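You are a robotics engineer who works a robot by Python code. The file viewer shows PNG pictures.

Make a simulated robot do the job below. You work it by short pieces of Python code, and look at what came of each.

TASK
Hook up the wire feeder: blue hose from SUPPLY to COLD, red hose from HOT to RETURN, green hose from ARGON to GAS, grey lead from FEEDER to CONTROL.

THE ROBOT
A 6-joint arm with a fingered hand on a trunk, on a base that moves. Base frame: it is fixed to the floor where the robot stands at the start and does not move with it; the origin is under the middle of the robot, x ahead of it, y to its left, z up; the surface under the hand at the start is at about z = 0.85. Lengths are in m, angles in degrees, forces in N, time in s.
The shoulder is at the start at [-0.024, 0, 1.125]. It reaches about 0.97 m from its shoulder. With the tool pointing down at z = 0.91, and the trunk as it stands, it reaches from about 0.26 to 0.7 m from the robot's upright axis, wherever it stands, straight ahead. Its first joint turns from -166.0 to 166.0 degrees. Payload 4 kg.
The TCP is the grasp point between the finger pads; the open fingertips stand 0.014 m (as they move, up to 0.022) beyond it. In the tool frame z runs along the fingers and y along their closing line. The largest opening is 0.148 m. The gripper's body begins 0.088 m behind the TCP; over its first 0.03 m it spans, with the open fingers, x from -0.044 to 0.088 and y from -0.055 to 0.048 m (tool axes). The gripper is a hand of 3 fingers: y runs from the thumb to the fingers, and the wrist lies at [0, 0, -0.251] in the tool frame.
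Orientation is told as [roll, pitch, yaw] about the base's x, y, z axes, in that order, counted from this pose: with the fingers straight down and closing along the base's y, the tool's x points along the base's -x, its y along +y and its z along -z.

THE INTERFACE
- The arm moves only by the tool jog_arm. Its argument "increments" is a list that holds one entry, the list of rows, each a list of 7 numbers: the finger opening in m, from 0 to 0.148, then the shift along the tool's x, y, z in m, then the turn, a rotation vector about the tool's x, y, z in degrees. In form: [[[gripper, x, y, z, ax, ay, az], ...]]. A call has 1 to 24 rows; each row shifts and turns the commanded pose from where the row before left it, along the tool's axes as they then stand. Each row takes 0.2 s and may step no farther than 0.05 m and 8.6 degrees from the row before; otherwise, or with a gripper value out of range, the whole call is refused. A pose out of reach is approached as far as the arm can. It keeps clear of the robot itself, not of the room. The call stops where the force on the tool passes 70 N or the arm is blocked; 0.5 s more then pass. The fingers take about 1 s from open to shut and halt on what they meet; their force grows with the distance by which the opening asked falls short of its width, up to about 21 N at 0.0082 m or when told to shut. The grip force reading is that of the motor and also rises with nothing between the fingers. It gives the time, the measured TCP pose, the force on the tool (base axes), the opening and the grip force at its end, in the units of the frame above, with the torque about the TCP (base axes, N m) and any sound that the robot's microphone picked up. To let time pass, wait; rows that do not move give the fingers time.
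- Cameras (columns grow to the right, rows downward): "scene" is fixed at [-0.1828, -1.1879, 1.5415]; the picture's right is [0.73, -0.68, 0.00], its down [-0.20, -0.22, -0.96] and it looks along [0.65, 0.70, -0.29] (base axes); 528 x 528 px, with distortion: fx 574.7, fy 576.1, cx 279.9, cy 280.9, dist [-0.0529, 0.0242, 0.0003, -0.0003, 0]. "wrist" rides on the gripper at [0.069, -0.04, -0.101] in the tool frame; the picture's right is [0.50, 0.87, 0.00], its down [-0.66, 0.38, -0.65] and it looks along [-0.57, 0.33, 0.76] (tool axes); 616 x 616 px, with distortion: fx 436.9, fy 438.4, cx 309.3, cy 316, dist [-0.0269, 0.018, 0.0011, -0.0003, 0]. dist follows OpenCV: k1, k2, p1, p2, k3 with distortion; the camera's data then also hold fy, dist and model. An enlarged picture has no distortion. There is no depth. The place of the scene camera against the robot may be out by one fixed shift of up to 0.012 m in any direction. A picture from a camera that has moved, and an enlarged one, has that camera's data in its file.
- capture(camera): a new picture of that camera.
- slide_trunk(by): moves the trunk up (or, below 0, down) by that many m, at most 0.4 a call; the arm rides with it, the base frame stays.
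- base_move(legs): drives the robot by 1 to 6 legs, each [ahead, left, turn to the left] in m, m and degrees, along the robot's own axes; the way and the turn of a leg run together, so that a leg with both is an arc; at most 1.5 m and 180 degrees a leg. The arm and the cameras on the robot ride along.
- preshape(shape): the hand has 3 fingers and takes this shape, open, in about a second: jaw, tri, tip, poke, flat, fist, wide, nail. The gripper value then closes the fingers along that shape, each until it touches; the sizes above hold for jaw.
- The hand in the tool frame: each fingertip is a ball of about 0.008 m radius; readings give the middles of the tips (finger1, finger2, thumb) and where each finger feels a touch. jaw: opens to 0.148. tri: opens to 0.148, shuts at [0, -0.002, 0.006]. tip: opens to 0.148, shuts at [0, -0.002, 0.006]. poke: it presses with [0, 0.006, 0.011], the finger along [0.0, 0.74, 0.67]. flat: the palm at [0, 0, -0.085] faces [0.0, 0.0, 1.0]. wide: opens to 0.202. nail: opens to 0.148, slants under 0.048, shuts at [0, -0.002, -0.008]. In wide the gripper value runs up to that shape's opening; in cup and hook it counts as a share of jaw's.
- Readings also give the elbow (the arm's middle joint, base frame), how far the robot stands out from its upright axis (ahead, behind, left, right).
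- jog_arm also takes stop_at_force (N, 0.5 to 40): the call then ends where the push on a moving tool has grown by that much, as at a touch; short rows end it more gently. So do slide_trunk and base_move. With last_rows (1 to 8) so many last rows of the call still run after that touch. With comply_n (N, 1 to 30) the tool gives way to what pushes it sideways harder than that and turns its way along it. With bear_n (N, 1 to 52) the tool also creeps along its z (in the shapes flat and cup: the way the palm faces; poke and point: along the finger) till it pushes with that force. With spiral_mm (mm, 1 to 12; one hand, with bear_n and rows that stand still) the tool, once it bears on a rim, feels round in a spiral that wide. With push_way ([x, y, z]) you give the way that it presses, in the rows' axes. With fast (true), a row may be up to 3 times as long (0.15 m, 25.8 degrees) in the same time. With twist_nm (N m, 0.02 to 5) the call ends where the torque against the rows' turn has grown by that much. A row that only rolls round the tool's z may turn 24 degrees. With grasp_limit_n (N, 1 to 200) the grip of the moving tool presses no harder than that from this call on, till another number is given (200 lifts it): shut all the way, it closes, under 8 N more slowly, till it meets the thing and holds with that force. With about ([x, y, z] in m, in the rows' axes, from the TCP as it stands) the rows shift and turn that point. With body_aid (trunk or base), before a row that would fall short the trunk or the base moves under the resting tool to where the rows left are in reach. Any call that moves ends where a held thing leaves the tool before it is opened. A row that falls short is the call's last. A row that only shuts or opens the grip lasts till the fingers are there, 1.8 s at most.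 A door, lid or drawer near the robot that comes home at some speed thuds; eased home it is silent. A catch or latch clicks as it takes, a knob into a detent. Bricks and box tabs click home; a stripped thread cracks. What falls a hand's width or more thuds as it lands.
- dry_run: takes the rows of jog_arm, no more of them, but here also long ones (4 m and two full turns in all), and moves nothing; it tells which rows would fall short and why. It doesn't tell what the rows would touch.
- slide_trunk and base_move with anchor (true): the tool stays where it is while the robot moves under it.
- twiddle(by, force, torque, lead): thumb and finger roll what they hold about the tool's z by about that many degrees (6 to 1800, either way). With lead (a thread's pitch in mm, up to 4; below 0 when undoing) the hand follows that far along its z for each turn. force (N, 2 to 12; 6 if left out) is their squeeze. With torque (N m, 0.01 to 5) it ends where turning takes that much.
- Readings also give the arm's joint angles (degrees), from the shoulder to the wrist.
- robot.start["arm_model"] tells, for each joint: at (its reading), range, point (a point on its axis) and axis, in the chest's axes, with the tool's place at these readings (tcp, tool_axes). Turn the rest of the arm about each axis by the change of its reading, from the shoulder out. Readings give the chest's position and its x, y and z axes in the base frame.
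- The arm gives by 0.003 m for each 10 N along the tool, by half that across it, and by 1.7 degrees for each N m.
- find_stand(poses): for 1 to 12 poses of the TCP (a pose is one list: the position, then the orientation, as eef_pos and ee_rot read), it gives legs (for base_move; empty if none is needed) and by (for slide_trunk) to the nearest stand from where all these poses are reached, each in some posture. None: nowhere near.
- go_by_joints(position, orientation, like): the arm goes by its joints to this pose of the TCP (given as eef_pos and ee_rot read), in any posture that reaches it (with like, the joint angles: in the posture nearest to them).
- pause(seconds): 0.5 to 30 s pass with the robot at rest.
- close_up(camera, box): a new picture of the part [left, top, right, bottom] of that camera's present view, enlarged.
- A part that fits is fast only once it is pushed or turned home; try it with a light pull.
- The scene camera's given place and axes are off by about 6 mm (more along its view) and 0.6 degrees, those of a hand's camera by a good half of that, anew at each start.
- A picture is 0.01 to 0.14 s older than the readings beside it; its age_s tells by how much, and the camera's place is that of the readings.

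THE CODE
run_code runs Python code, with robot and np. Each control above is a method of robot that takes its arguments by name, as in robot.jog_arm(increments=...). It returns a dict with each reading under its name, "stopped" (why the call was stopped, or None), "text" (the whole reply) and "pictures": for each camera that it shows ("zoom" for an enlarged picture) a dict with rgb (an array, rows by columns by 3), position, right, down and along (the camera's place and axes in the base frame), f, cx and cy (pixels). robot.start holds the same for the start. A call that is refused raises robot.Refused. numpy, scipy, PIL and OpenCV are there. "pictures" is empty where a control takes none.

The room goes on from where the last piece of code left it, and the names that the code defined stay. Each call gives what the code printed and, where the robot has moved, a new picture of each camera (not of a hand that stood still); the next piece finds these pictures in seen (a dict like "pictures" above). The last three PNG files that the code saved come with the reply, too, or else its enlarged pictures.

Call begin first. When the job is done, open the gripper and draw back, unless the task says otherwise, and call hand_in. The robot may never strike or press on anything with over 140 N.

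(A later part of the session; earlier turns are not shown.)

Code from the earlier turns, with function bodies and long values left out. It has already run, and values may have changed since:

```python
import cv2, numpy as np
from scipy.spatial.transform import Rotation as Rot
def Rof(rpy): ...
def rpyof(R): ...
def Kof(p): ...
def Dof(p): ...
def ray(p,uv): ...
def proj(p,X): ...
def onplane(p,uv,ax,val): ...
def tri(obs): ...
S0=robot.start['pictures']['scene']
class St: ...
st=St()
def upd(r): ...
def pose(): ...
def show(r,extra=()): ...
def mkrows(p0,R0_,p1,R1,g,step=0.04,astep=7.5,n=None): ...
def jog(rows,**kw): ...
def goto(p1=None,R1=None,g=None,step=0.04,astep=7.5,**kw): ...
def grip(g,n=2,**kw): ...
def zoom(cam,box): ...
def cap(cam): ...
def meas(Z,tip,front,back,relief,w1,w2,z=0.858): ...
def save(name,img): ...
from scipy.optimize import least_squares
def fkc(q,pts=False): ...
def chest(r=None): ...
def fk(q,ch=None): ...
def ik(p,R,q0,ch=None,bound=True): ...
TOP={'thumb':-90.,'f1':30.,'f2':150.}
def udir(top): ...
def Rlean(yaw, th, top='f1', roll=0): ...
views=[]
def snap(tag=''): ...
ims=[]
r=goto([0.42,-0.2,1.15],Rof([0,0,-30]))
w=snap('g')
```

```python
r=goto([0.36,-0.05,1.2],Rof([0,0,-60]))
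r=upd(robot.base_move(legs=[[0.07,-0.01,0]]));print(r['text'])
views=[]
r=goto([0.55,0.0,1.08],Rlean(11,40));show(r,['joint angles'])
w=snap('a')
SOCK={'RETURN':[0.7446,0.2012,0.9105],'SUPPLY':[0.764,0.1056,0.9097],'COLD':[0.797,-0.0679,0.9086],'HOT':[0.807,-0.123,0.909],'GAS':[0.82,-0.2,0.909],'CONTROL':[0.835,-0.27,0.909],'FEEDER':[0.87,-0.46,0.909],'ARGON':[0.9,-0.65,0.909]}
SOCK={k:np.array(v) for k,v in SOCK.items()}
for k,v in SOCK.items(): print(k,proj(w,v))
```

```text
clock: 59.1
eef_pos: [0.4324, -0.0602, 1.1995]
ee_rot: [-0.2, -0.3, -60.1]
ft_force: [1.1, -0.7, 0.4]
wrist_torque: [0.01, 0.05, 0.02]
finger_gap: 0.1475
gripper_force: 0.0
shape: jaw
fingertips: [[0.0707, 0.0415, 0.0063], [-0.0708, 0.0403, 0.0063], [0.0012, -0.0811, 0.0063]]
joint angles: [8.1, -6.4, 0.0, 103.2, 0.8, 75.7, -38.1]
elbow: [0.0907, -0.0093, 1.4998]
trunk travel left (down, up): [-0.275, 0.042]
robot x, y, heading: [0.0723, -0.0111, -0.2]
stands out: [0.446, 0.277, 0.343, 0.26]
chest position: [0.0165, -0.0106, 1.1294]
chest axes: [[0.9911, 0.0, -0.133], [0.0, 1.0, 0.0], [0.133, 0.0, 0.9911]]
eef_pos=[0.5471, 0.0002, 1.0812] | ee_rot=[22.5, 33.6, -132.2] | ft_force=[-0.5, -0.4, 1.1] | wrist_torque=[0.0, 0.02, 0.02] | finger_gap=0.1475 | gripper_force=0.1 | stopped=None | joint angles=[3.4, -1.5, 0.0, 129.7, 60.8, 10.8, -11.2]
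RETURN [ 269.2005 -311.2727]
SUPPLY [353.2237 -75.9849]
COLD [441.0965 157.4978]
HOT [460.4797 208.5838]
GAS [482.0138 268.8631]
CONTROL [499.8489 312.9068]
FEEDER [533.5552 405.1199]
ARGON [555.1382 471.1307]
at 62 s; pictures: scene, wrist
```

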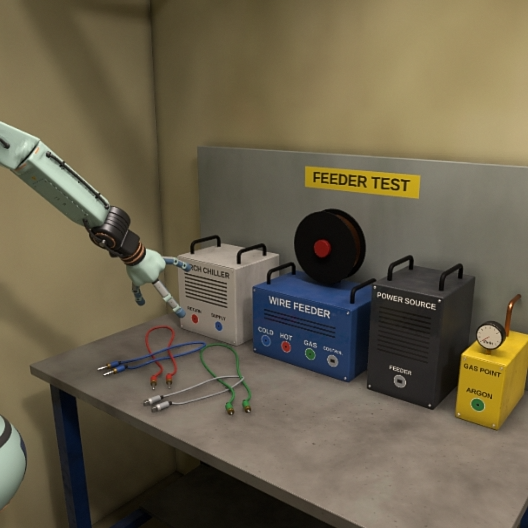

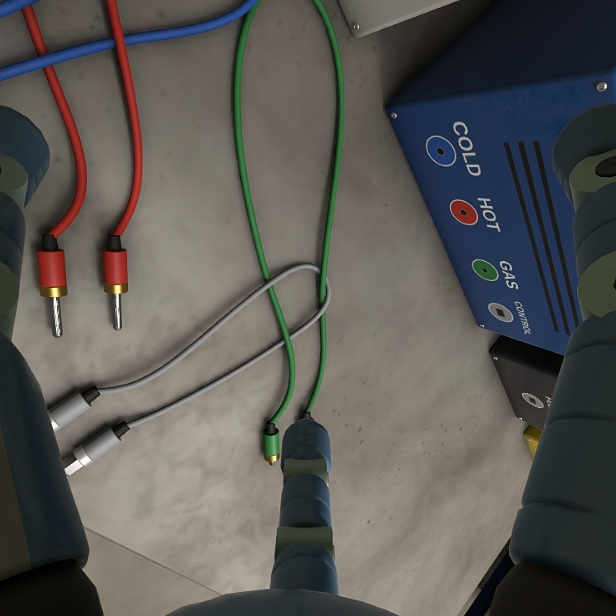

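```python
def zoomat(cam,uv,half):
    N=616 if cam=='wrist' else 528
    u=float(np.clip(uv[0],half,N-half));v=float(np.clip(uv[1],half,N-half))
    z=dict(zoom(cam,[round(u-half),round(v-half),round(u-half)+2*half,round(v-half)+2*half]))
    z['tp'],z['tR']=pose();return z
for k in ['COLD','GAS','CONTROL']:
    z=zoomat('wrist',proj(w,SOCK[k]),52)
```

```text
at 62 s; pictures: 076_zoom.png, 077_zoom.png, 078_zoom.png
```

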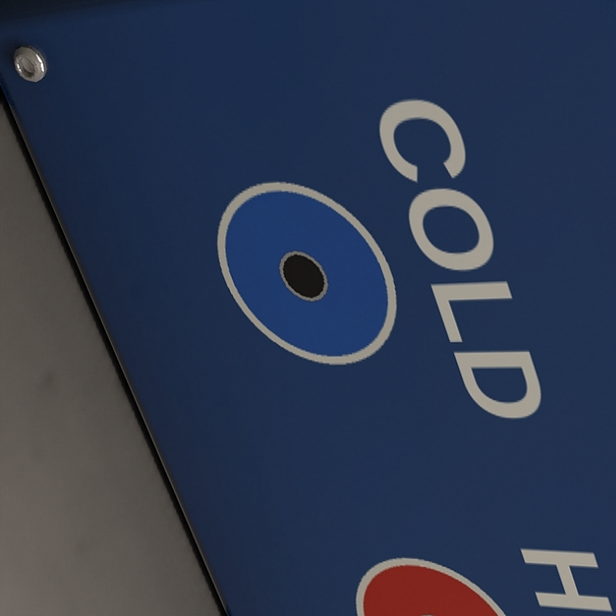

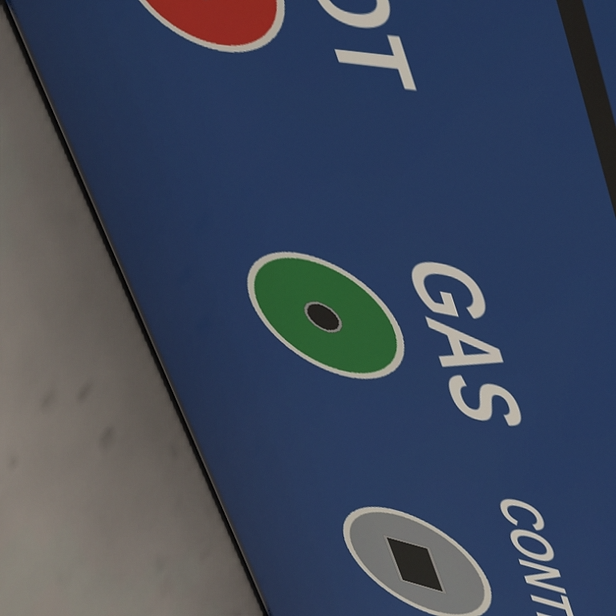

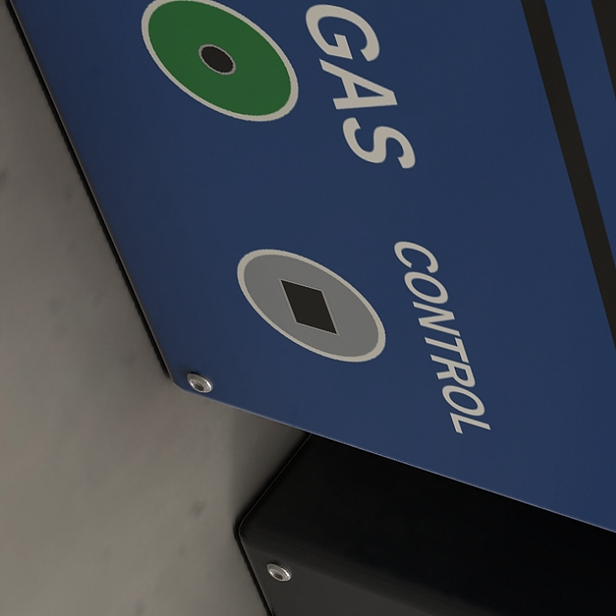

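```python
def findhole(z,X,rad=0.004,maxd=0.015,thr=None):
    uv=proj(z,X);dist=(X-z['position'])@z['along'];s=z['f']/dist
    V=cv2.GaussianBlur(z['rgb'],(0,0),1.0).max(2)
    best=None
    for t in ([thr] if thr else [55,45,65]):
        n,lab,stt,cen=cv2.connectedComponentsWithStats((V<t).astype(np.uint8))
        for i in range(1,n):
            A=stt[i,4];e=np.pi*(rad*s)**2
            if not(0.3*e<A<2.8*e):continue
            x,y,w_,h_=stt[i,:4]
            if x==0 or y==0 or x+w_>=V.shape[1] or y+h_>=V.shape[0]:continue
            cs=cv2.findContours((lab==i).astype(np.uint8),cv2.RETR_EXTERNAL,cv2.CHAIN_APPROX_NONE)[0][0]
            if A<0.9*cv2.contourArea(cv2.convexHull(cs)):continue
            el=cv2.fitEllipse(cs)
            if min(el[1])<0.35*max(el[1]):continue
            d=np.linalg.norm(cen[i]-uv)/s
            if d<maxd and(best is None or d<best[0]):best=(d,cen[i].copy(),max(el[1])/s)
        if best:break
    return best
OBS=[]
def looksock(names,store=OBS,half=52):
    w=cap('wrist');out=[]
    for k in names:
        X=SOCK[k]
        if (X-w['position'])@w['along']<0.05:continue
        uv=proj(w,X)
        if not(25<uv[0]<591 and 25<uv[1]<591):continue
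        z=zoomat('wrist',uv,half);b=findhole(z,X)
        if b is None: out.append(k+':none');continue
        zz={kk:vv for kk,vv in z.items() if kk!='rgb'}
        store.append((k,zz,b[1]));out.append(f'{k}:{b[0]*1000:.1f}/{b[2]*1000:.1f}')
    print(out)
ALL=list(SOCK)
looksock(ALL)
def Rcam(target,p,yaw,lean):
    return Rot.from_euler('z',yaw,degrees=True).as_matrix()
plan=[([0.55,0.08,1.05],Rof([0,0,-110])),([0.58,0.05,1.02],Rof([0,-10,-60])),([0.62,-0.1,1.0],Rof([0,-15,-30])),([0.60,0.1,1.0],Rof([0,-15,-20])),([0.6,-0.15,1.0],Rof([0,-10,20])),([0.55,-0.25,1.05],Rof([0,-10,-30])),([0.62,-0.3,1.02],Rof([0,-10,-45]))]
for p,R in plan:
    r=goto(p,R);r=goto(p,R);show(r,['joint angles']);looksock(ALL)
save('a.png',cap('wrist')['rgb'])
```

```text
['COLD:5.4/6.9', 'HOT:4.6/6.8', 'GAS:3.2/5.9', 'CONTROL:0.6/11.8', 'FEEDER:6.9/11.2', 'ARGON:none']
eef_pos=[0.551, 0.0793, 1.0494] | ee_rot=[0.1, -0.2, -109.7] | ft_force=[-0.4, -0.7, 0.0] | wrist_torque=[0.0, 0.01, 0.01] | finger_gap=0.1475 | gripper_force=0.1 | stopped=None | joint angles=[-10.8, 18.5, 0.0, 95.1, -1.9, 59.0, 31.4]
['COLD:none', 'HOT:1.5/6.5', 'GAS:none', 'CONTROL:5.2/11.1', 'FEEDER:none']
eef_pos=[0.5794, 0.0502, 1.0208] | ee_rot=[0.2, -10.3, -60.2] | ft_force=[-1.2, -0.3, -0.2] | wrist_torque=[0.01, 0.01, 0.02] | finger_gap=0.1475 | gripper_force=0.1 | stopped=None | joint angles=[-11.4, 21.7, 0.0, 95.8, -14.1, 52.4, -10.2]
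['SUPPLY:2.1/7.7', 'COLD:5.2/7.0', 'HOT:3.7/6.9', 'GAS:1.6/6.1', 'CONTROL:2.4/11.4', 'FEEDER:7.2/10.8', 'ARGON:none']
eef_pos=[0.6217, -0.1009, 1.0006] | ee_rot=[-0.2, -14.8, -30.2] | ft_force=[0.1, 0.2, 0.6] | wrist_torque=[-0.01, 0.01, 0.03] | finger_gap=0.1475 | gripper_force=0.1 | stopped=None | joint angles=[6.5, 23.9, 0.0, 96.4, -8.4, 38.9, -60.2]
['COLD:3.3/7.0', 'HOT:12.1/6.8', 'GAS:9.1/6.1', 'CONTROL:6.0/13.3']
eef_pos=[0.6009, 0.1007, 0.9985] | ee_rot=[0.3, -14.9, -19.9] | ft_force=[-0.1, 0.5, -0.5] | wrist_torque=[0.0, 0.04, 0.01] | finger_gap=0.1475 | gripper_force=0.1 | stopped=None | joint angles=[-15.4, 22.7, 0.0, 99.3, -16.3, 39.3, -43.5]
['RETURN:2.7/7.1', 'SUPPLY:1.6/7.0', 'COLD:6.7/7.6']
eef_pos=[0.5987, -0.1494, 0.9982] | ee_rot=[-0.1, -9.9, 19.9] | ft_force=[0.3, -0.2, 0.2] | wrist_torque=[0.0, 0.04, 0.01] | finger_gap=0.1475 | gripper_force=0.1 | stopped=None | joint angles=[17.3, 25.6, 0.0, 93.3, 11.2, 46.3, -134.1]
['RETURN:14.2/7.4', 'SUPPLY:11.6/7.2', 'COLD:7.4/7.0', 'HOT:none']
eef_pos=[0.551, -0.2495, 1.0503] | ee_rot=[-0.3, -10.0, -30.2] | ft_force=[0.0, 0.7, -0.9] | wrist_torque=[-0.01, 0.0, 0.0] | finger_gap=0.1475 | gripper_force=0.0 | stopped=None | joint angles=[26.1, 19.6, 0.0, 94.7, 3.1, 48.9, -87.2]
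['COLD:9.3/7.8', 'HOT:none', 'GAS:none', 'CONTROL:14.8/14.5', 'FEEDER:6.8/13.9']
eef_pos=[0.6201, -0.2991, 1.0198] | ee_rot=[0.2, -10.2, -45.1] | ft_force=[0.4, -0.4, -0.4] | wrist_torque=[0.01, -0.03, 0.02] | finger_gap=0.1475 | gripper_force=0.0 | stopped=None | joint angles=[26.5, 34.1, 0.0, 74.9, 0.3, 54.4, -71.1]
['GAS:none', 'CONTROL:none', 'FEEDER:6.6/12.9', 'ARGON:6.9/6.3']
at 77 s; pictures: scene, wrist, a.png
```

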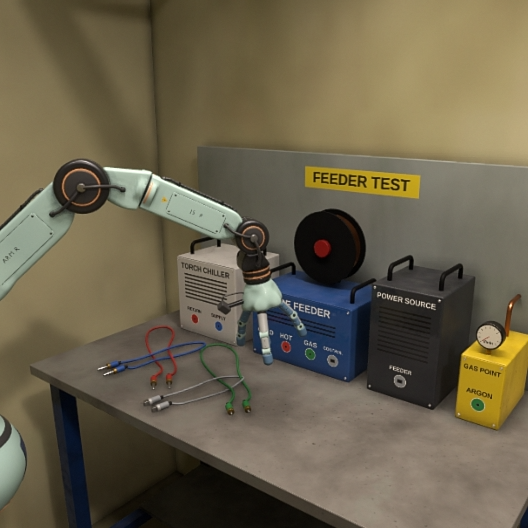

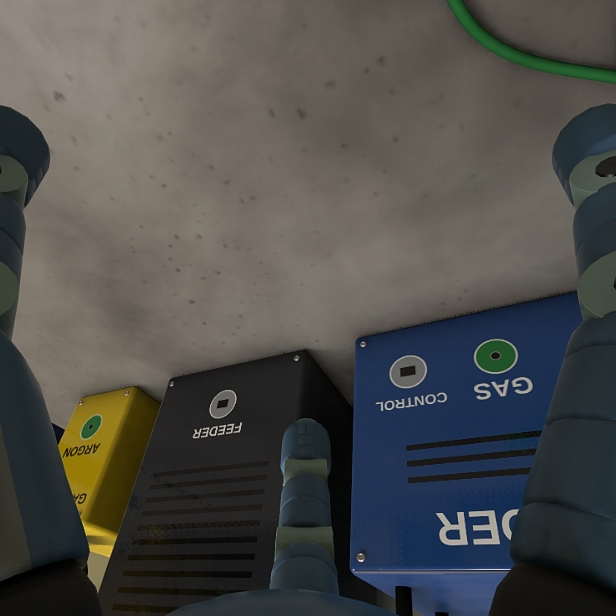

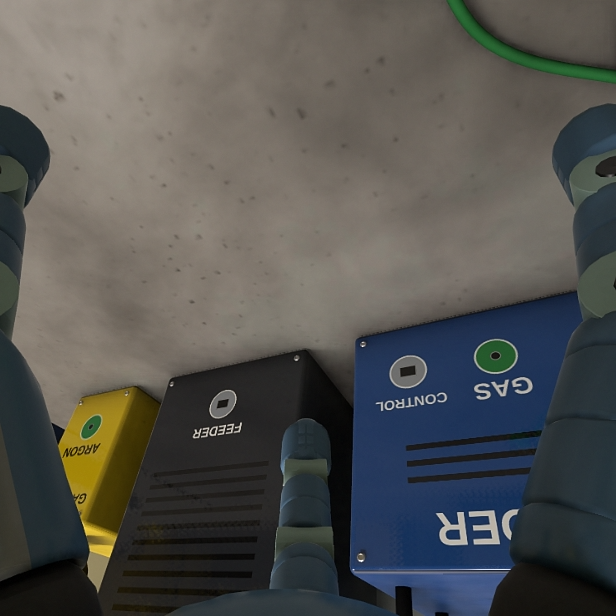

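```python
CAL=np.zeros(6)
def fix(p,cal=None):
    cal=CAL if cal is None else cal
    q=dict(p);C=np.stack([p['right'],p['down'],p['along']],1)
    U,_,Vt=np.linalg.svd(C);C=U@Vt
    q['position']=np.array(p['position'])+C@cal[:3]
    C2=C@Rot.from_rotvec(cal[3:]).as_matrix()
    q['right'],q['down'],q['along']=C2.T
    return q
def bundle(OBS,fitcal=True,verbose=True):
    names=sorted({o[0] for o in OBS if sum(x[0]==o[0] for x in OBS)>=2})
    ob=[o for o in OBS if o[0] in names]
    def res(x):
        cal=x[:6] if fitcal else CAL;out=[]
        for k,z,uv in ob:
            X=x[6+3*names.index(k):][:3];q=fix(z,cal)
            d=(X-q['position'])@q['along']
            out+=list((proj(q,X)-uv)/q['f']*d/np.hypot(0.0004,d*0.0015))
        return np.r_[out,(x[:3])/0.003,(x[3:6])/np.radians(0.4)]
    s=least_squares(res,np.r_[CAL,np.concatenate([SOCK[k] for k in names])],loss='soft_l1',x_scale=1e-3)
    cov=np.linalg.inv(s.jac.T@s.jac);sd=np.sqrt(np.diag(cov))
    if verbose:
        print('cal',s.x[:3]*1000,np.degrees(s.x[3:6]),'sd',sd[:3]*1000,np.degrees(sd[3:6]))
        for i,k in enumerate(names):print(k,s.x[6+3*i:][:3],sd[6+3*i:][:3]*1000)
        print('res',np.round(s.fun[:-6].reshape(-1,2),1).tolist())
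    return s.x[:6],{k:s.x[6+3*i:][:3].copy() for i,k in enumerate(names)}
cal,P=bundle(OBS)
for k,z,uv in OBS[::4]:
    print(z['tR'].T@(z['position']-z['tp']),z['tR'].T@z['along'])
```

```text
cal [-0.4623  0.455  -2.5786] [-0.196   0.0217  0.5042] sd [1.0481 1.5272 1.2035] [0.1623 0.1176 0.118 ]
COLD [ 0.8085 -0.0696  0.9008] [0.808  0.5376 1.1919]
CONTROL [ 0.8469 -0.2864  0.9001] [1.3362 1.0133 1.1594]
FEEDER [ 0.8797 -0.4739  0.9   ] [1.902  1.4354 1.3601]
GAS [ 0.8315 -0.2151  0.9025] [2.2128 1.4941 1.7297]
HOT [ 0.8195 -0.1378  0.9013] [1.5116 0.8764 1.4342]
RETURN [0.7594 0.2052 0.9019] [1.4867 1.1622 1.4656]
SUPPLY [0.7772 0.1073 0.9016] [1.275  0.7014 1.3514]
res [[0.8, 0.3], [0.2, 0.1], [-0.3, 0.2], [0.0, -0.1], [-0.2, 0.2], [-0.3, 1.0], [-0.3, -0.1], [-0.4, -0.4], [0.9, -0.9], [0.9, -1.0], [0.2, -0.5], [0.9, -0.7], [0.1, -0.2], [-0.7, -0.3], [-0.0, 0.0], [-0.1, 0.7], [-2.0, 0.4], [0.1, -0.9], [0.3, -0.3], [-0.1, -0.3], [-0.4, 1.2], [-0.6, 1.6], [-0.3, 1.6], [0.6, -0.6], [0.4, 0.1], [-0.5, 0.9], [0.3, -0.4]]
[ 0.0687 -0.0404 -0.0986] [-0.5646  0.3292  0.7568]
[ 0.0687 -0.0404 -0.0986] [-0.5646  0.3292  0.7568]
[ 0.0693 -0.0393 -0.1007] [-0.5672  0.3273  0.7556]
[ 0.0693 -0.0393 -0.1007] [-0.5672  0.3273  0.7556]
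[ 0.07   -0.0388 -0.1001] [-0.5669  0.3293  0.7552]
[ 0.0685 -0.0385 -0.1006] [-0.5648  0.3257  0.7583]
[ 0.0706 -0.039  -0.0992] [-0.5673  0.3285  0.7553]
at 77 s; pictures: none, as the robot has not moved
```

```python
CAL=cal.copy();SOCK.update(P)
SOCK['ARGON']=np.array([0.912,-0.66,0.901])
YS=10.2
def settle(t=0.5): return upd(robot.pause(seconds=t))
for i in range(3):
    r=settle();w=cap('wrist');p,R=pose();print(p,r['ee_rot'],R.T@(w['position']-p),R.T@w['along'],r['ft_force'])
print(robot.capture(camera='wrist').keys())
r=goto([0.48,0.0,1.1],Rof([0,0,-20]))
r=goto([0.46,0.13,1.03],Rlean(180,15));show(r,['joint angles'])
r=goto([0.46,0.14,0.96],Rlean(180,45));r=settle();show(r,['joint angles'])
w=cap('wrist');p,R=pose();print(R.T@(w['position']-p),R.T@w['along'])
```

```text
[ 0.6202 -0.2992  1.0197] [0.2, -10.2, -45.1] [ 0.0688 -0.0408 -0.0995] [-0.5667  0.3284  0.7557] [-0.1, -0.1, 0.4]
[ 0.6202 -0.2992  1.0198] [0.2, -10.2, -45.1] [ 0.0689 -0.0408 -0.0994] [-0.5667  0.3284  0.7557] [-0.7, 0.7, -0.1]
[ 0.6202 -0.2992  1.0198] [0.2, -10.2, -45.1] [ 0.0689 -0.0408 -0.0994] [-0.5667  0.3284  0.7557] [-0.4, -0.7, 0.2]
dict_keys(['stopped', 'text', 'taken', 'pictures'])
eef_pos=[0.4617, 0.1306, 1.0288] | ee_rot=[7.8, 13.0, 31.0] | ft_force=[-1.0, -0.4, -1.0] | wrist_torque=[0.01, 0.01, 0.01] | finger_gap=0.1475 | gripper_force=0.1 | stopped=None | joint angles=[-16.9, 18.9, 0.0, 99.7, 2.5, 68.6, -104.3]
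eef_pos=[0.4591, 0.1385, 0.9613] | ee_rot=[26.2, 37.8, 39.2] | ft_force=[0.3, -0.3, 0.1] | wrist_torque=[0.0, 0.04, 0.0] | finger_gap=0.1475 | gripper_force=0.1 | stopped=None | joint angles=[-14.5, 44.4, 0.0, 77.3, 8.4, 94.7, -107.7]
[ 0.0671 -0.0394 -0.1012] [-0.5668  0.3267  0.7563]
at 84 s; pictures: scene, wrist
```

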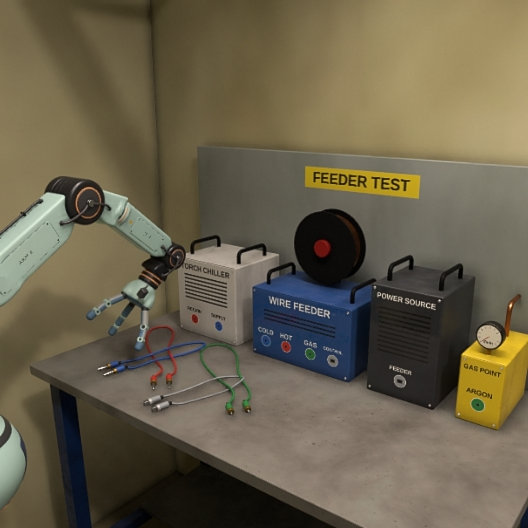

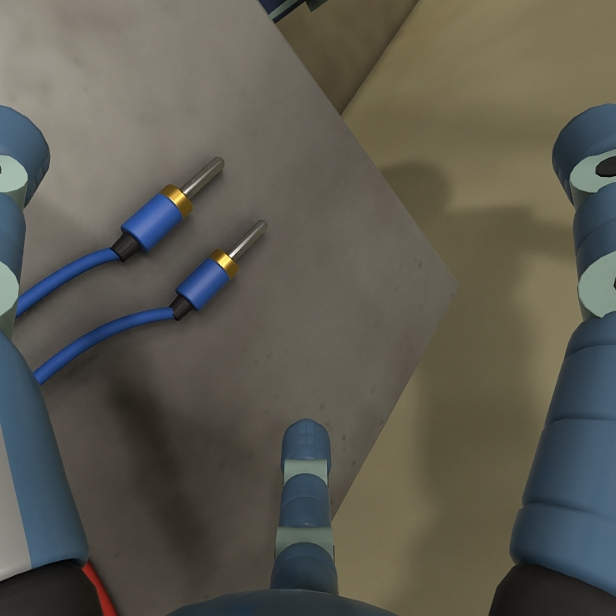

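```python
CAMP=np.array([0.069,-0.04,-0.101])
st.cp,st.cR=pose()
def blend(r,a=0.3):
    p,R=np.array(r['eef_pos'],float),Rof(r['ee_rot'])
    dp=p-st.cp;dr=Rot.from_matrix(R@st.cR.T).as_rotvec()
    if r['stopped'] or np.linalg.norm(dp)>0.006 or np.linalg.norm(dr)>np.radians(2): a=1
    st.cp=st.cp+a*dp;st.cR=Rot.from_rotvec(a*dr).as_matrix()@st.cR
    st.dev=dp
def jog(rows,a=0.3,**kw):
    r=None
    for i in range(0,len(rows),24):
        ch=rows[i:i+24]
        r=upd(robot.jog_arm(increments=[ch],**kw))
        for w_ in ch:
            st.cp=st.cp+st.cR@np.array(w_[1:4]);st.cR=st.cR@Rot.from_rotvec(w_[4:],degrees=True).as_matrix()
        blend(r,1 if ('bear_n' in kw or 'comply_n' in kw) else a)
        if r['stopped']: print('STOPPED',r['stopped']);break
    st.g=rows[-1][0]
    return r
def resync(r):
    upd(r);st.cp,st.cR=pose();return r
def goto(p1=None,R1=None,g=None,step=0.04,astep=7.5,**kw):
    p1=st.cp if p1 is None else np.array(p1,float); R1=st.cR if R1 is None else R1
    return jog(mkrows(st.cp,st.cR,p1,R1,st.g if g is None else g,step,astep),**kw)
def shift(d,**kw): return goto(st.cp+np.array(d,float),**kw)
def grip(g,n=2,**kw): return jog([[g,0,0,0,0,0,0]]*n,a=0,**kw)
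def wz(X,half=80):
    w=fix(cap('wrist'));z=fix(zoomat('wrist',proj(w,X),half));z['tp'],z['tR']=st.cp.copy(),st.cR.copy();return z
ZA=wz([0.44,0.137,0.858],100)
r=goto([0.47,0.2,0.96],Rlean(180,30));show(r,['joint angles']);print(st.dev)
ZB=wz([0.44,0.137,0.858],100)
for i in range(6):
    r=shift([0.004*(-1)**i,0,0],a=0);w=cap('wrist');print(st.dev*1000,(w['position']-st.cp-st.cR@CAMP)*1000)
save('a.png',np.hstack([ZA['rgb'],ZB['rgb']]))
```

```text
eef_pos=[0.4707, 0.1999, 0.9614] | ee_rot=[16.4, 25.9, 33.9] | ft_force=[0.1, -0.5, -0.4] | wrist_torque=[0.0, -0.03, -0.01] | finger_gap=0.1475 | gripper_force=0.0 | stopped=None | joint angles=[-21.2, 38.7, 0.0, 82.1, 8.2, 80.7, -101.7]
[ 0.0007 -0.0001  0.0014]
[-0.01  0.43  0.18] [ 0.494   0.3141 -1.3047]
[0.99 0.53 0.48] [ 0.694   1.4141 -0.3047]
[-1.11  0.33  1.38] [ 0.394   2.9141 -1.2047]
[1.59 1.23 0.88] [ 1.894   2.8141 -1.0047]
[ 0.59  1.33 -0.12] [ 0.694   1.7141 -1.2047]
[ 0.99  1.53 -1.22] [ 1.094   2.2141 -2.2047]
at 89 s; pictures: scene, wrist, a.png
```

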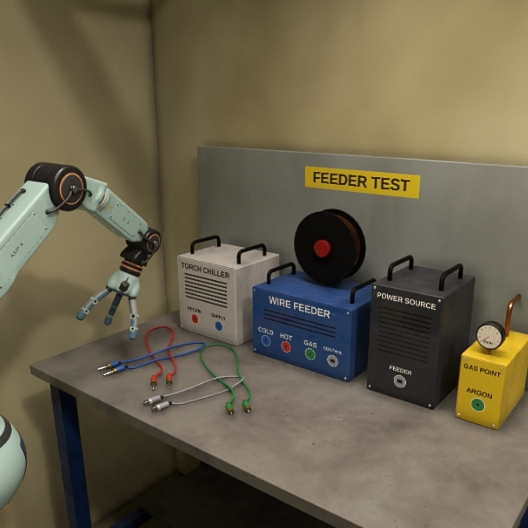

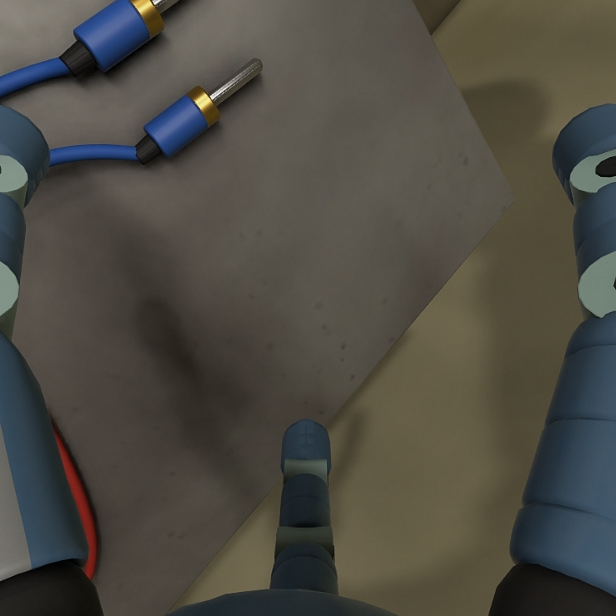

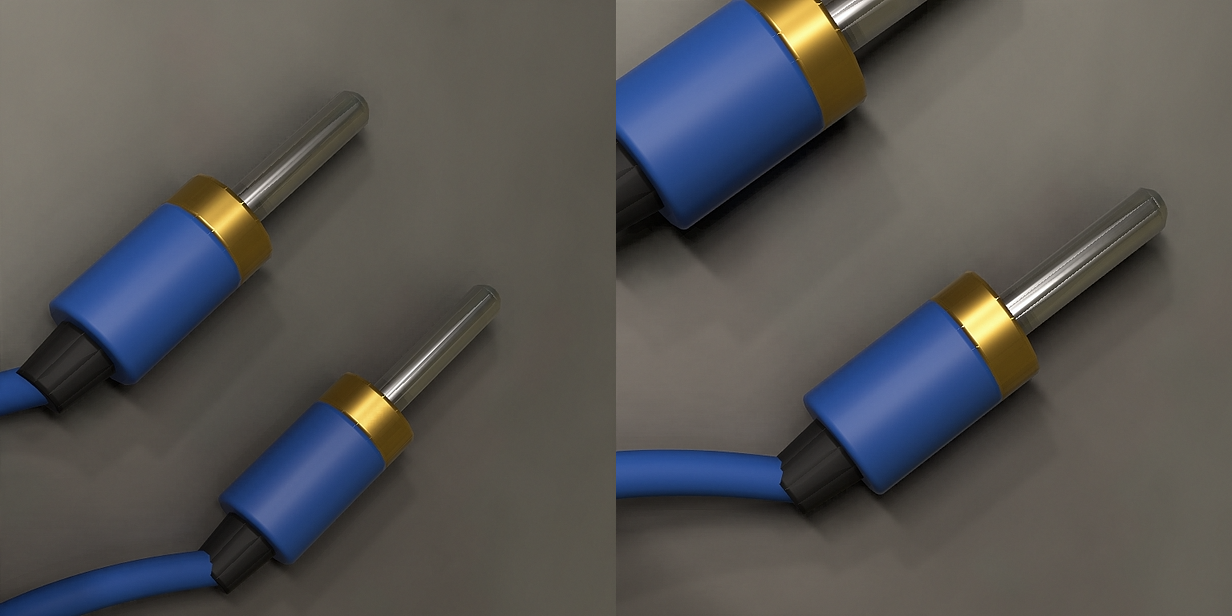

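```python
from scipy.ndimage import map_coordinates
for nm,a,b in [('tip',(495,290),(546,195)),('front',(381.5,404),(389,318)),('back',(253,532),(225.5,448)),('rel',(212,572),(178,487))]:
    print(nm,*tri([(ZA,a),(ZB,b)]))
DIM={'blue':dict(rb=0.008,L=0.03,Lc=0.007,rp=0.003,Lp=0.03)}
def perp(a):
    e=np.cross(a,[0,0,1.]) if abs(a[2])<0.9 else np.cross(a,[1.,0,0]);e/=np.linalg.norm(e);return e,np.cross(a,e)
def modelpts(z,F,a,D):
    # returns 3D points and 3D tangents of visible edges
    o=z['position'];v=o-F;s0=v@a;vp=v-s0*a;d=np.linalg.norm(vp);e1=vp/d;e2=np.cross(a,e1)
    P=[];T=[];lab=[]
    def sil(r,ss,l):
        c=r/d;sn=np.sqrt(1-c*c)
        for sg in(1,-1):
            for s in ss:P.append(F+s*a+r*(c*e1+sg*sn*e2));T.append(a);lab.append(l)
    def rim(r,s,angs,l):
        for t in np.radians(angs):P.append(F+s*a+r*(np.cos(t)*e1+np.sin(t)*e2));T.append(-np.sin(t)*e1+np.cos(t)*e2);lab.append(l)
    sil(D['rb'],np.linspace(-D['L']+0.002,-D['Lc']-0.001,10),0)
    sil(D['rb']+0.0001,np.linspace(-D['Lc']+0.001,-0.001,4),1)
    rim(D['rb'],-D['Lc'],np.linspace(-70,70,11),2)
    rim(D['rb']-0.0002,0,np.linspace(-70,70,11),3)
    rim(D['rb']-0.0002,-D['L'],np.linspace(-70,70,11),4)
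    if D.get('rp'):
        s1=max(0.002,min(D['Lp']-0.004,(0.009*-s0/d if s0<0 else 0)+0.001))
        sil(D['rp'],np.linspace(s1,D['Lp']-0.003,10),5)
    return np.array(P),np.array(T),np.array(lab)
def edgeimg(z):
    if 'lab' not in z:
        im=cv2.GaussianBlur(z['rgb'].astype(np.float32),(0,0),1.0)+12
        L=np.log(im);m=L.mean(2,keepdims=True)
        z['lab']=np.concatenate([(L-m)*3,m*0.8],2)
    return z['lab']
def fitplug(zs,F,a,D,ranges=(0.003,0.002,0.001,0.0006,0.0005),free=(),prior=None,vb=True):
    F=np.array(F,float);a=np.array(a,float);a/=np.linalg.norm(a);D=dict(D)
    for rg in ranges:
        M=[]
        for z in zs:
            P,T,lab=modelpts(z,F,a,D);uv=proj(z,P);t=proj(z,P+T*1e-4)-uv;t/=np.linalg.norm(t,axis=1)[:,None];n=np.stack([-t[:,1],t[:,0]],1)
            s=z['f']/((F-z['position'])@z['along']);k=np.arange(-max(3,rg*s),max(3,rg*s)+.01,0.5);E=edgeimg(z)
            G=0
            for off in(-2,0,2):
                q=uv[:,None]+k[None,:,None]*n[:,None]+off*t[:,None]
                V=np.stack([map_coordinates(E[...,c],[q[...,1],q[...,0]],order=1,mode='nearest') for c in range(4)],-1)
                G=G+np.gradient(V,axis=1)
            G=np.linalg.norm(G,axis=2)*np.exp(-0.5*(k/k.max())**2)[None]
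            j=G.argmax(1);ok=(j>0)&(j<len(k)-1)&(G.max(1)>0.04)&(uv.min(1)>3)&(uv.max(1)<z['rgb'].shape[0]-3)
            if 'mask' in z:
                ui=np.clip(uv.round().astype(int),0,z['rgb'].shape[0]-1);ok&=~z['mask'][ui[:,1],ui[:,0]]
            M.append((uv+k[j][:,None]*n,n,ok,s))
        e1,e2=perp(a)
        def un(x):
            aa=a+x[3]*e1*30+x[4]*e2*30;DD=dict(D)
            for i,f in enumerate(free):DD[f]=D[f]+x[5+i]
            return F+x[:3],aa/np.linalg.norm(aa),DD
        def res(x):
            FF,aa,DD=un(x);out=[]
            for z,(m,n,ok,s) in zip(zs,M):
                out.append((((proj(z,modelpts(z,FF,aa,DD)[0])-m)*n).sum(1)/s/0.00015)[ok])
            out.append(x/0.01)
            if prior:out.append(np.atleast_1d(prior(FF,aa)))
            return np.concatenate(out)
        so=least_squares(res,np.zeros(5+len(free)),loss='cauchy',f_scale=max(1,rg/0.001),x_scale=1e-3)
        F,a,D=un(so.x)
    if vb:print('F',F,'yaw %.1f pitch %.1f'%(np.degrees(np.arctan2(a[1],a[0])),np.degrees(np.arcsin(a[2]))),'inl %d/%d'%((abs(so.fun)<1.5).sum(),len(so.fun)),{f:round(D[f],4) for f in free})
    return F,a,D
def overlay(z,F,a,D,extra=()):
    im=z['rgb'].copy()
    for u in proj(z,modelpts(z,F,a,D)[0]):cv2.circle(im,tuple(int(round(c)) for c in u),1,(255,0,255),-1)
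    cv2.drawMarker(im,tuple(int(round(c)) for c in proj(z,F+a*D['Lp'])),(0,255,0),cv2.MARKER_CROSS,9,1)
    for X in extra:cv2.drawMarker(im,tuple(int(round(c)) for c in proj(z,X)),(255,255,0),cv2.MARKER_TILTED_CROSS,9,1)
    return im
F0=tri([(ZA,(381.5,404)),(ZB,(389,318))])[0]
FB,aB,D=fitplug([ZA,ZB],F0,[-1,0,0],DIM['blue'],free=('rb','L','Lc','rp'))
for z in(ZA,ZB):fitplug([z],FB,aB,D)
FA,aA,_=fitplug([ZA],FB+[-0.001,-0.039,0],aB,D)
save('a.png',np.hstack([overlay(ZA,FB,aB,D),overlay(ZB,FB,aB,D)]))
```

```text
tip [0.4123 0.1563 0.8604] [0.0003 0.0003]
front [0.4417 0.1559 0.86  ] [0. 0.]
back [0.4717 0.1559 0.8583] [0.0001 0.0001]
rel [0.4805 0.1562 0.8568] [0. 0.]
F [0.4421 0.1567 0.8591] yaw 177.7 pitch 0.9 inl 143/166 {'rb': np.float64(0.0078), 'L': np.float64(0.0301), 'Lc': np.float64(0.0069), 'rp': np.float64(0.0023)}
F [0.4421 0.1568 0.8587] yaw 177.7 pitch 0.9 inl 65/83 {}
F [0.4423 0.1566 0.8599] yaw 177.6 pitch 0.4 inl 80/86 {}
F [0.4402 0.1183 0.8594] yaw 177.9 pitch -0.7 inl 70/85 {}
at 89 s; pictures: a.png
```

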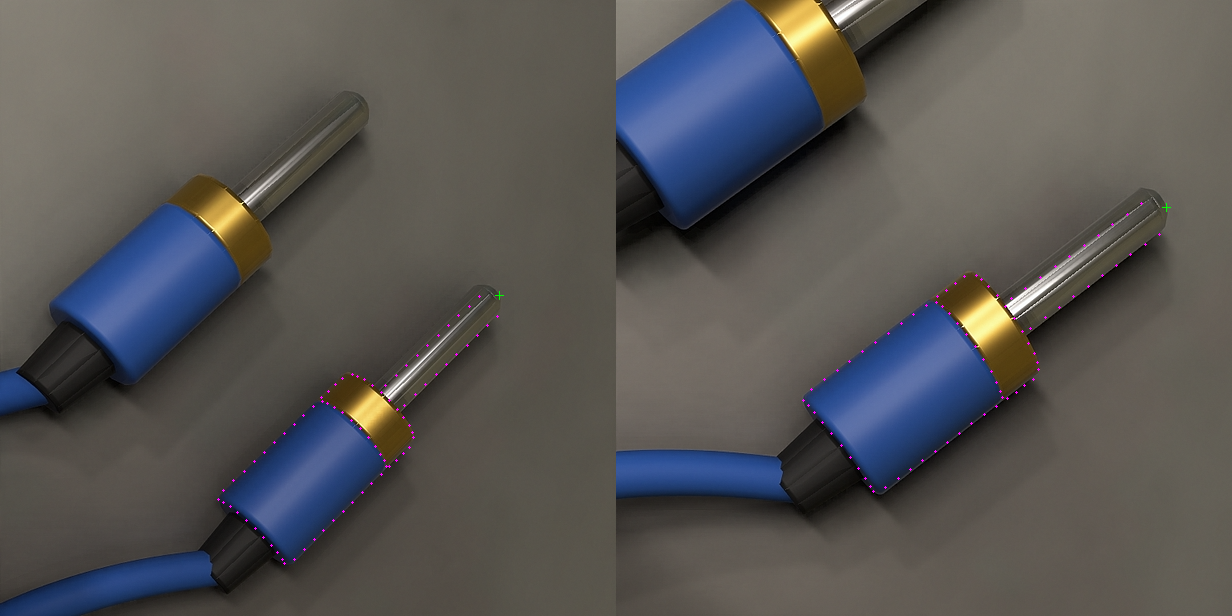

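```python
DIM['blue']=dict(rb=0.008,L=0.03,Lc=0.007,rp=0,Lp=0.03)
def tipT(name,g=None):
    g=st.g if g is None else g
    return udir(name)*(0.008+g/2)+np.array([0,0,0.006])
def tipgo(name,X,R=None,**kw):
    R=st.cR if R is None else R
    return goto(np.array(X)-R@tipT(name),R,**kw)
def tipnow(name): return st.cp+st.cR@tipT(name)
R=Rlean(180,-15)
r=tipgo('f1',[0.456,0.137,0.93],R);r=tipgo('f1',[0.456,0.137,0.882]);show(r,['joint angles']);print(tipnow('f1'))
z=zoomat('scene',(125,360),44)
r=tipgo('f1',[0.456,0.137,0.854],step=0.003,stop_at_force=2.5);show(r,['fingertips']);print(tipnow('f1'));print(r['text'])
z2=zoomat('scene',(125,360),44)
save('a.png',np.hstack([z['rgb'],z2['rgb']]))
```

```text
eef_pos=[0.5348, 0.1372, 0.9098] | ee_rot=[-7.5, -13.1, 30.7] | ft_force=[0.6, -0.1, 0.6] | wrist_torque=[-0.01, 0.0, 0.0] | finger_gap=0.1475 | gripper_force=0.1 | stopped=None | joint angles=[-19.5, 25.0, 0.0, 115.3, -22.2, 19.5, -80.8]
[0.4564 0.1371 0.8822]
STOPPED stopped in row 10: the force on the tool changed by as much as was asked; the commanded pose now lies on the row's line, as far along as the tool got
eef_pos=[0.5326, 0.1372, 0.8845] | ee_rot=[-7.6, -13.1, 30.9] | ft_force=[-0.7, -0.3, 0.2] | wrist_torque=[0.0, 0.1, 0.01] | finger_gap=0.1475 | gripper_force=0.1 | stopped=stopped in row 10: the force on the tool changed by as much as was asked; the commanded pose now lies on the row's line, as far along as the tool got | fingertips=[[0.0707, 0.0415, 0.0063], [-0.0708, 0.0403, 0.0063], [0.0012, -0.0811, 0.0063]]
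[0.455  0.1372 0.8573]
clock: 94.0
eef_pos: [0.5326, 0.1372, 0.8845]
ee_rot: [-7.6, -13.1, 30.9]
ft_force: [-0.7, -0.3, 0.2]
wrist_torque: [0.0, 0.1, 0.01]
finger_gap: 0.1475
gripper_force: 0.1
shape: jaw
fingertips: [[0.0707, 0.0415, 0.0063], [-0.0708, 0.0403, 0.0063], [0.0012, -0.0811, 0.0063]]
touch: [[0.0766, 0.0433, 0.013], -, -]
joint angles: [-19.4, 27.9, 0.0, 115.7, -26.0, 16.5, -76.8]
elbow: [0.2813, 0.0579, 1.4097]
joints allow a turn about the tool's z of: [250.0, -90.0]
trunk travel left (down, up): [-0.275, 0.042]
robot x, y, heading: [0.0725, -0.0111, -0.2]
stands out: [0.518, 0.278, 0.343, 0.26]
chest position: [0.0149, -0.0096, 1.1299]
chest axes: [[0.9912, 0.0, -0.1322], [0.0, 1.0, 0.0001], [0.1322, -0.0001, 0.9912]]
stopped in row 10: the force on the tool changed by as much as was asked; the commanded pose now lies on the row's line, as far along as the tool got
at 94 s; pictures: scene, wrist, a.png
```

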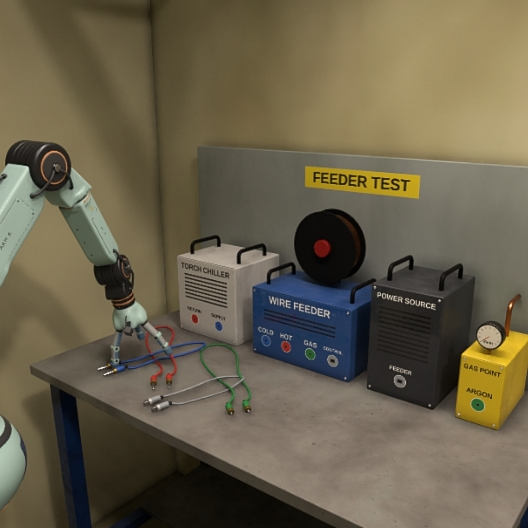

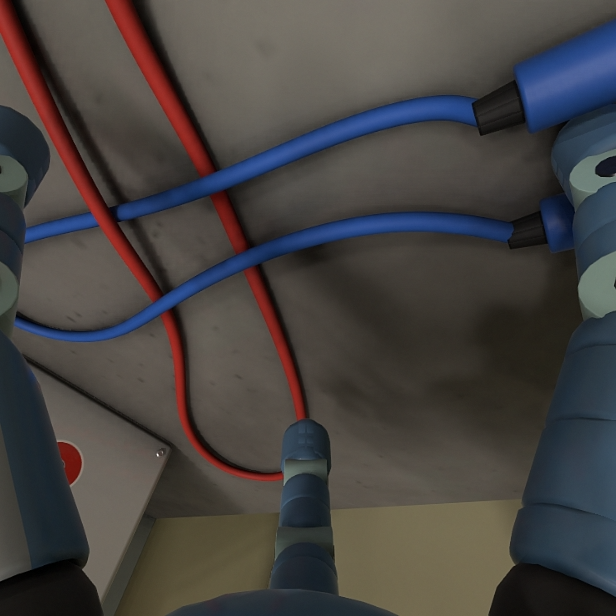

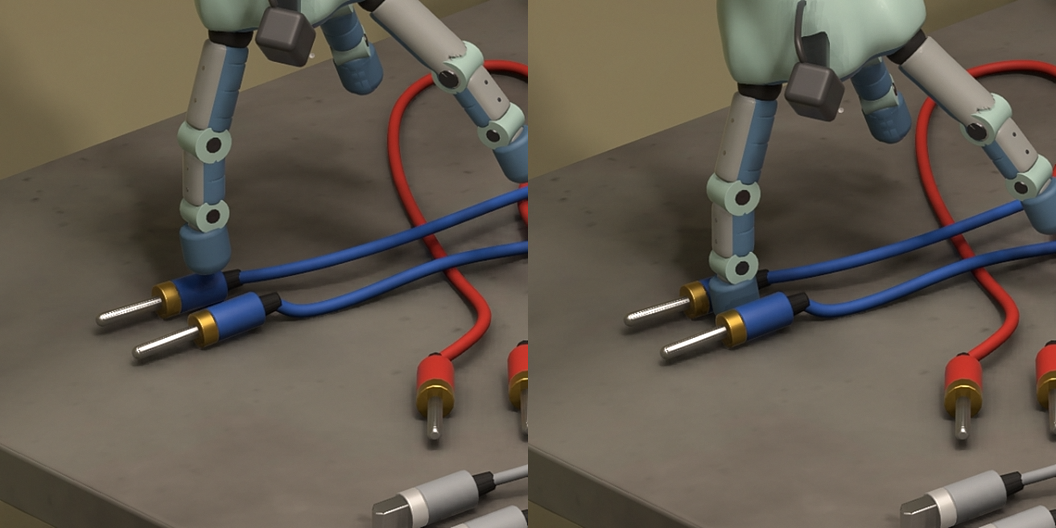

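```python
r=shift([0,0,0.0022]);r=shift([0,0.032,0],step=0.004);show(r)
r=shift([0,-0.004,0]);r=shift([0,0,0.05],step=0.02)
r=goto([0.46,0.17,0.96],Rlean(180,15));r=goto([0.46,0.165,0.94],Rlean(180,45));show(r,['joint angles'])
ZA=wz([0.445,0.18,0.858],110)
```

```text
eef_pos=[0.533, 0.1698, 0.8874] | ee_rot=[-7.7, -13.2, 30.9] | ft_force=[0.1, -0.1, 0.2] | wrist_torque=[0.02, -0.04, 0.0] | finger_gap=0.1476 | gripper_force=0.0 | stopped=None
eef_pos=[0.4595, 0.1656, 0.9408] | ee_rot=[26.5, 37.6, 39.0] | ft_force=[-0.7, 0.4, 0.3] | wrist_torque=[0.02, 0.05, 0.0] | finger_gap=0.1476 | gripper_force=0.1 | stopped=None | joint angles=[-16.6, 47.5, 0.0, 75.1, 10.1, 93.4, -106.1]
at 101 s; pictures: scene, wrist, 185_zoom.png
```

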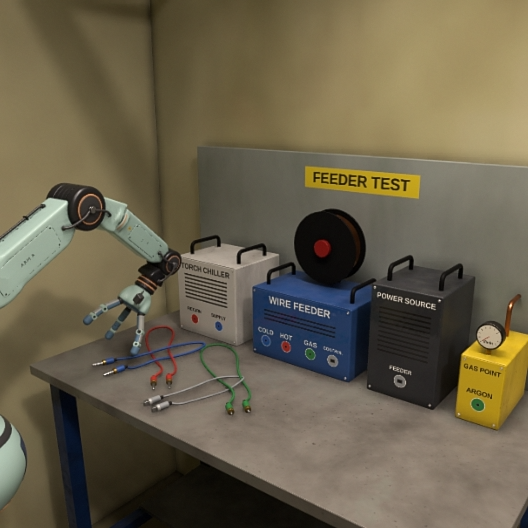

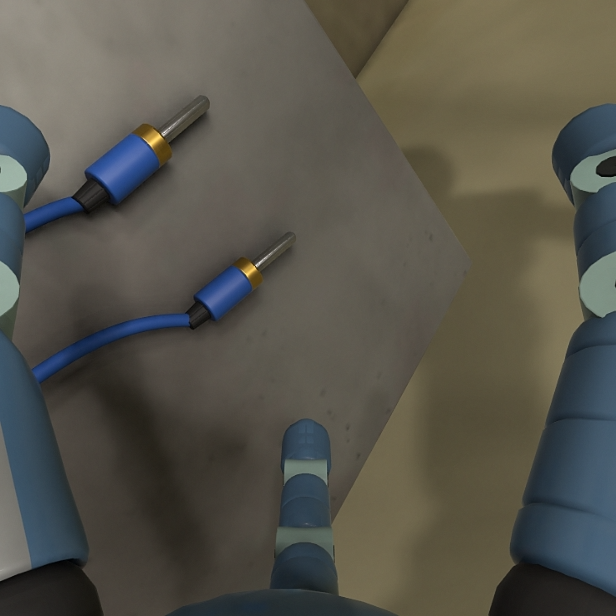

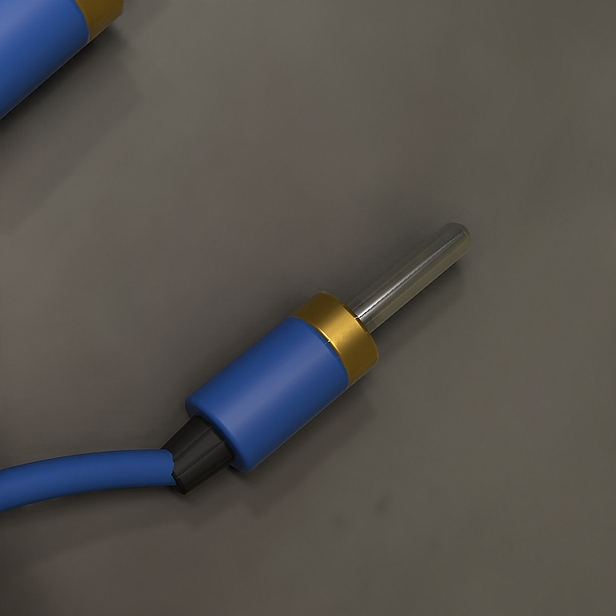

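```python
ZP=0.8583
def tableplug(z,fuv,buv,D,tip=None):
    F=onplane(z,fuv,2,ZP);B=onplane(z,buv,2,ZP);a=(F-B)/np.linalg.norm(F-B)
    def pr(F,a):
        out=[(F[2]-ZP)/0.001,a[2]/0.02]
        if tip is not None: out+=list((proj(z,F+a*D['Lp'])-tip)/z['f']*((F-z['position'])@z['along'])/0.0003)
        return out
    F,a,_=fitplug([z],F,a,D,prior=pr);return F,a
def yawof(a): return np.degrees(np.arctan2(a[1],a[0]))
def pinchT(top,r=0.0185): return -udir(top)*r/2+np.array([0,0,0.006])
F,a=tableplug(ZA,(351,324),(214,437),DIM['blue'],tip=(467,229))
def pregrasp(F,a,th=45,top='f1',s=-0.021,g=0.038,dz=0.03):
    st.top=top;R=Rlean(yawof(a),th,top);P=F+a*s;P[2]=ZP
    st.gp=P-R@pinchT(top);st.gR=R;st.F,st.a=F,a
    return goto(st.gp+[0,0,dz],R,g=g)
grip(0.038,4)
r=pregrasp(F,a);r=settle();show(r,['joint angles','fingertips'])
r=goto(st.gp+[0,0,0.006],step=0.006,stop_at_force=3);show(r,['touch'])
z=zoomat('scene',proj(S0,F),44)
w=wz(F-a*0.015,110)
save('a.png',w['rgb']);save('b.png',z['rgb'])
```

```text
F [0.4411 0.1885 0.856 ] yaw 173.1 pitch 3.2 inl 57/70 {}
eef_pos=[0.4604, 0.1852, 0.8978] | ee_rot=[26.7, 38.0, 32.3] | ft_force=[-0.4, 0.3, 0.1] | wrist_torque=[-0.01, -0.02, 0.02] | finger_gap=0.0379 | gripper_force=0.0 | stopped=None | joint angles=[-16.4, 51.7, 0.0, 74.6, 14.6, 88.9, -102.0] | fingertips=[[0.0226, 0.0126, 0.006], [-0.0228, 0.0124, 0.0056], [0.0006, -0.0269, 0.0062]]
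eef_pos=[0.4606, 0.1853, 0.8743] | ee_rot=[26.7, 38.0, 32.3] | ft_force=[-0.5, 0.0, 0.4] | wrist_torque=[0.03, -0.02, 0.02] | finger_gap=0.0379 | gripper_force=0.0 | stopped=None | touch=None
at 107 s; pictures: scene, wrist, a.png, b.png
```

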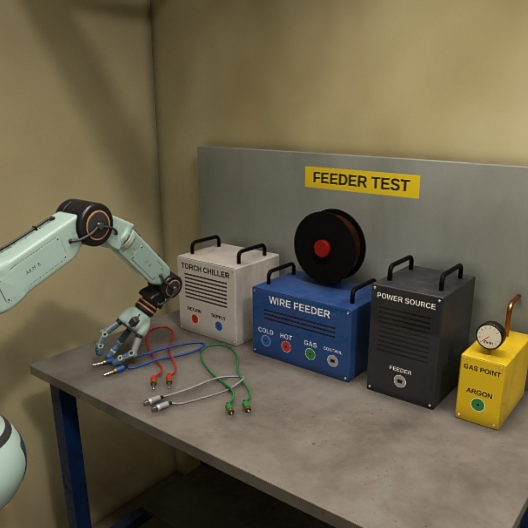

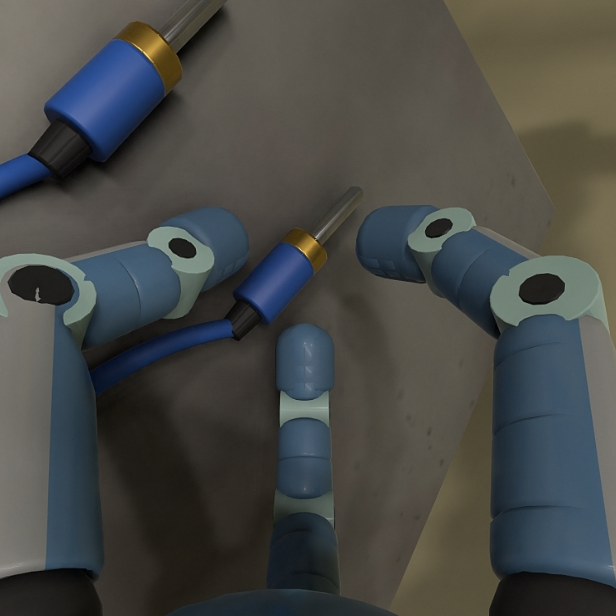

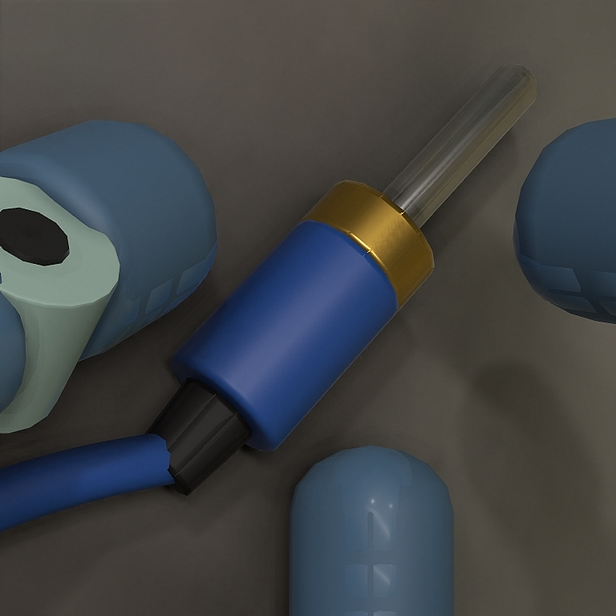

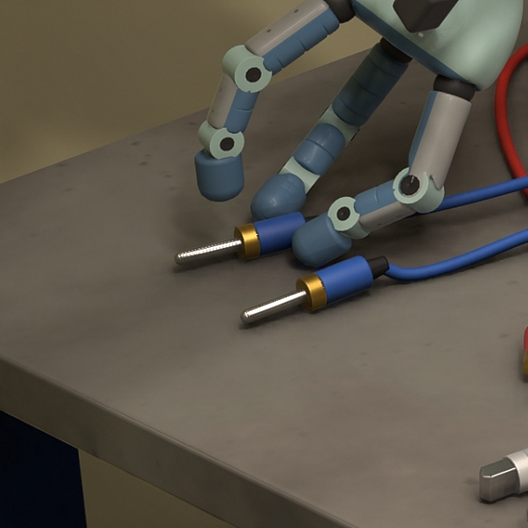

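```python
CN=None
def camT():
    # nominal wrist camera in tool frame
    al=np.array([-0.5665,0.3271,0.7564]);ri=np.array([0.5,0.866,0]);dn=np.cross(al,ri)
    return dict(position=np.array([0.0693,-0.04,-0.1005]),right=ri,down=dn,along=al)
def intool(z):
    q=dict(z);q.update(fix(camT()));return q
wt=intool(w)
Ft0=st.cR.T@(F-st.cp);at0=st.cR.T@a
def tipprior(z,tip,D,sd=0.0002):
    return lambda F,a:(proj(z,F+a*D['Lp'])-tip)/z['f']*((F-z['position'])@z['along'])/sd
Ft,at,_=fitplug([wt],Ft0,at0,DIM['blue'],prior=tipprior(wt,(527,71),DIM['blue']))
Fw=st.cp+st.cR@Ft;aw=st.cR@at;print('world',Fw,yawof(aw),aw[2])
tips=np.array(st.r['fingertips']);print(tips)
im=overlay(wt,Ft,at,DIM['blue'])
for t in [tipT(n,0.0379) for n in TOP]:
    u=proj(wt,t);rad=0.0092*wt['f']/((t-wt['position'])@wt['along']);cv2.circle(im,tuple(int(c) for c in u),int(rad),(255,255,0),1)
save('a.png',im)
u=udir('f1');lat=np.cross([0,0,1.],u)
print('lateral offset at pinch',(Ft-0.021*at)@lat,'lat angle',np.degrees(at@lat))
```

```text
F [ 0.0011 -0.0011  0.0257] yaw 30.1 pitch 43.0 inl 63/67 {}
world [0.4413 0.1867 0.857 ] 172.989304930993 0.03677061407122075
[[ 0.0226  0.0126  0.006 ]
 [-0.0228  0.0124  0.0056]
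 [ 0.0006 -0.0269  0.0062]]
lateral offset at pinch -0.0015368667773158011 lat angle 0.06947772896960583
at 107 s; pictures: a.png
```

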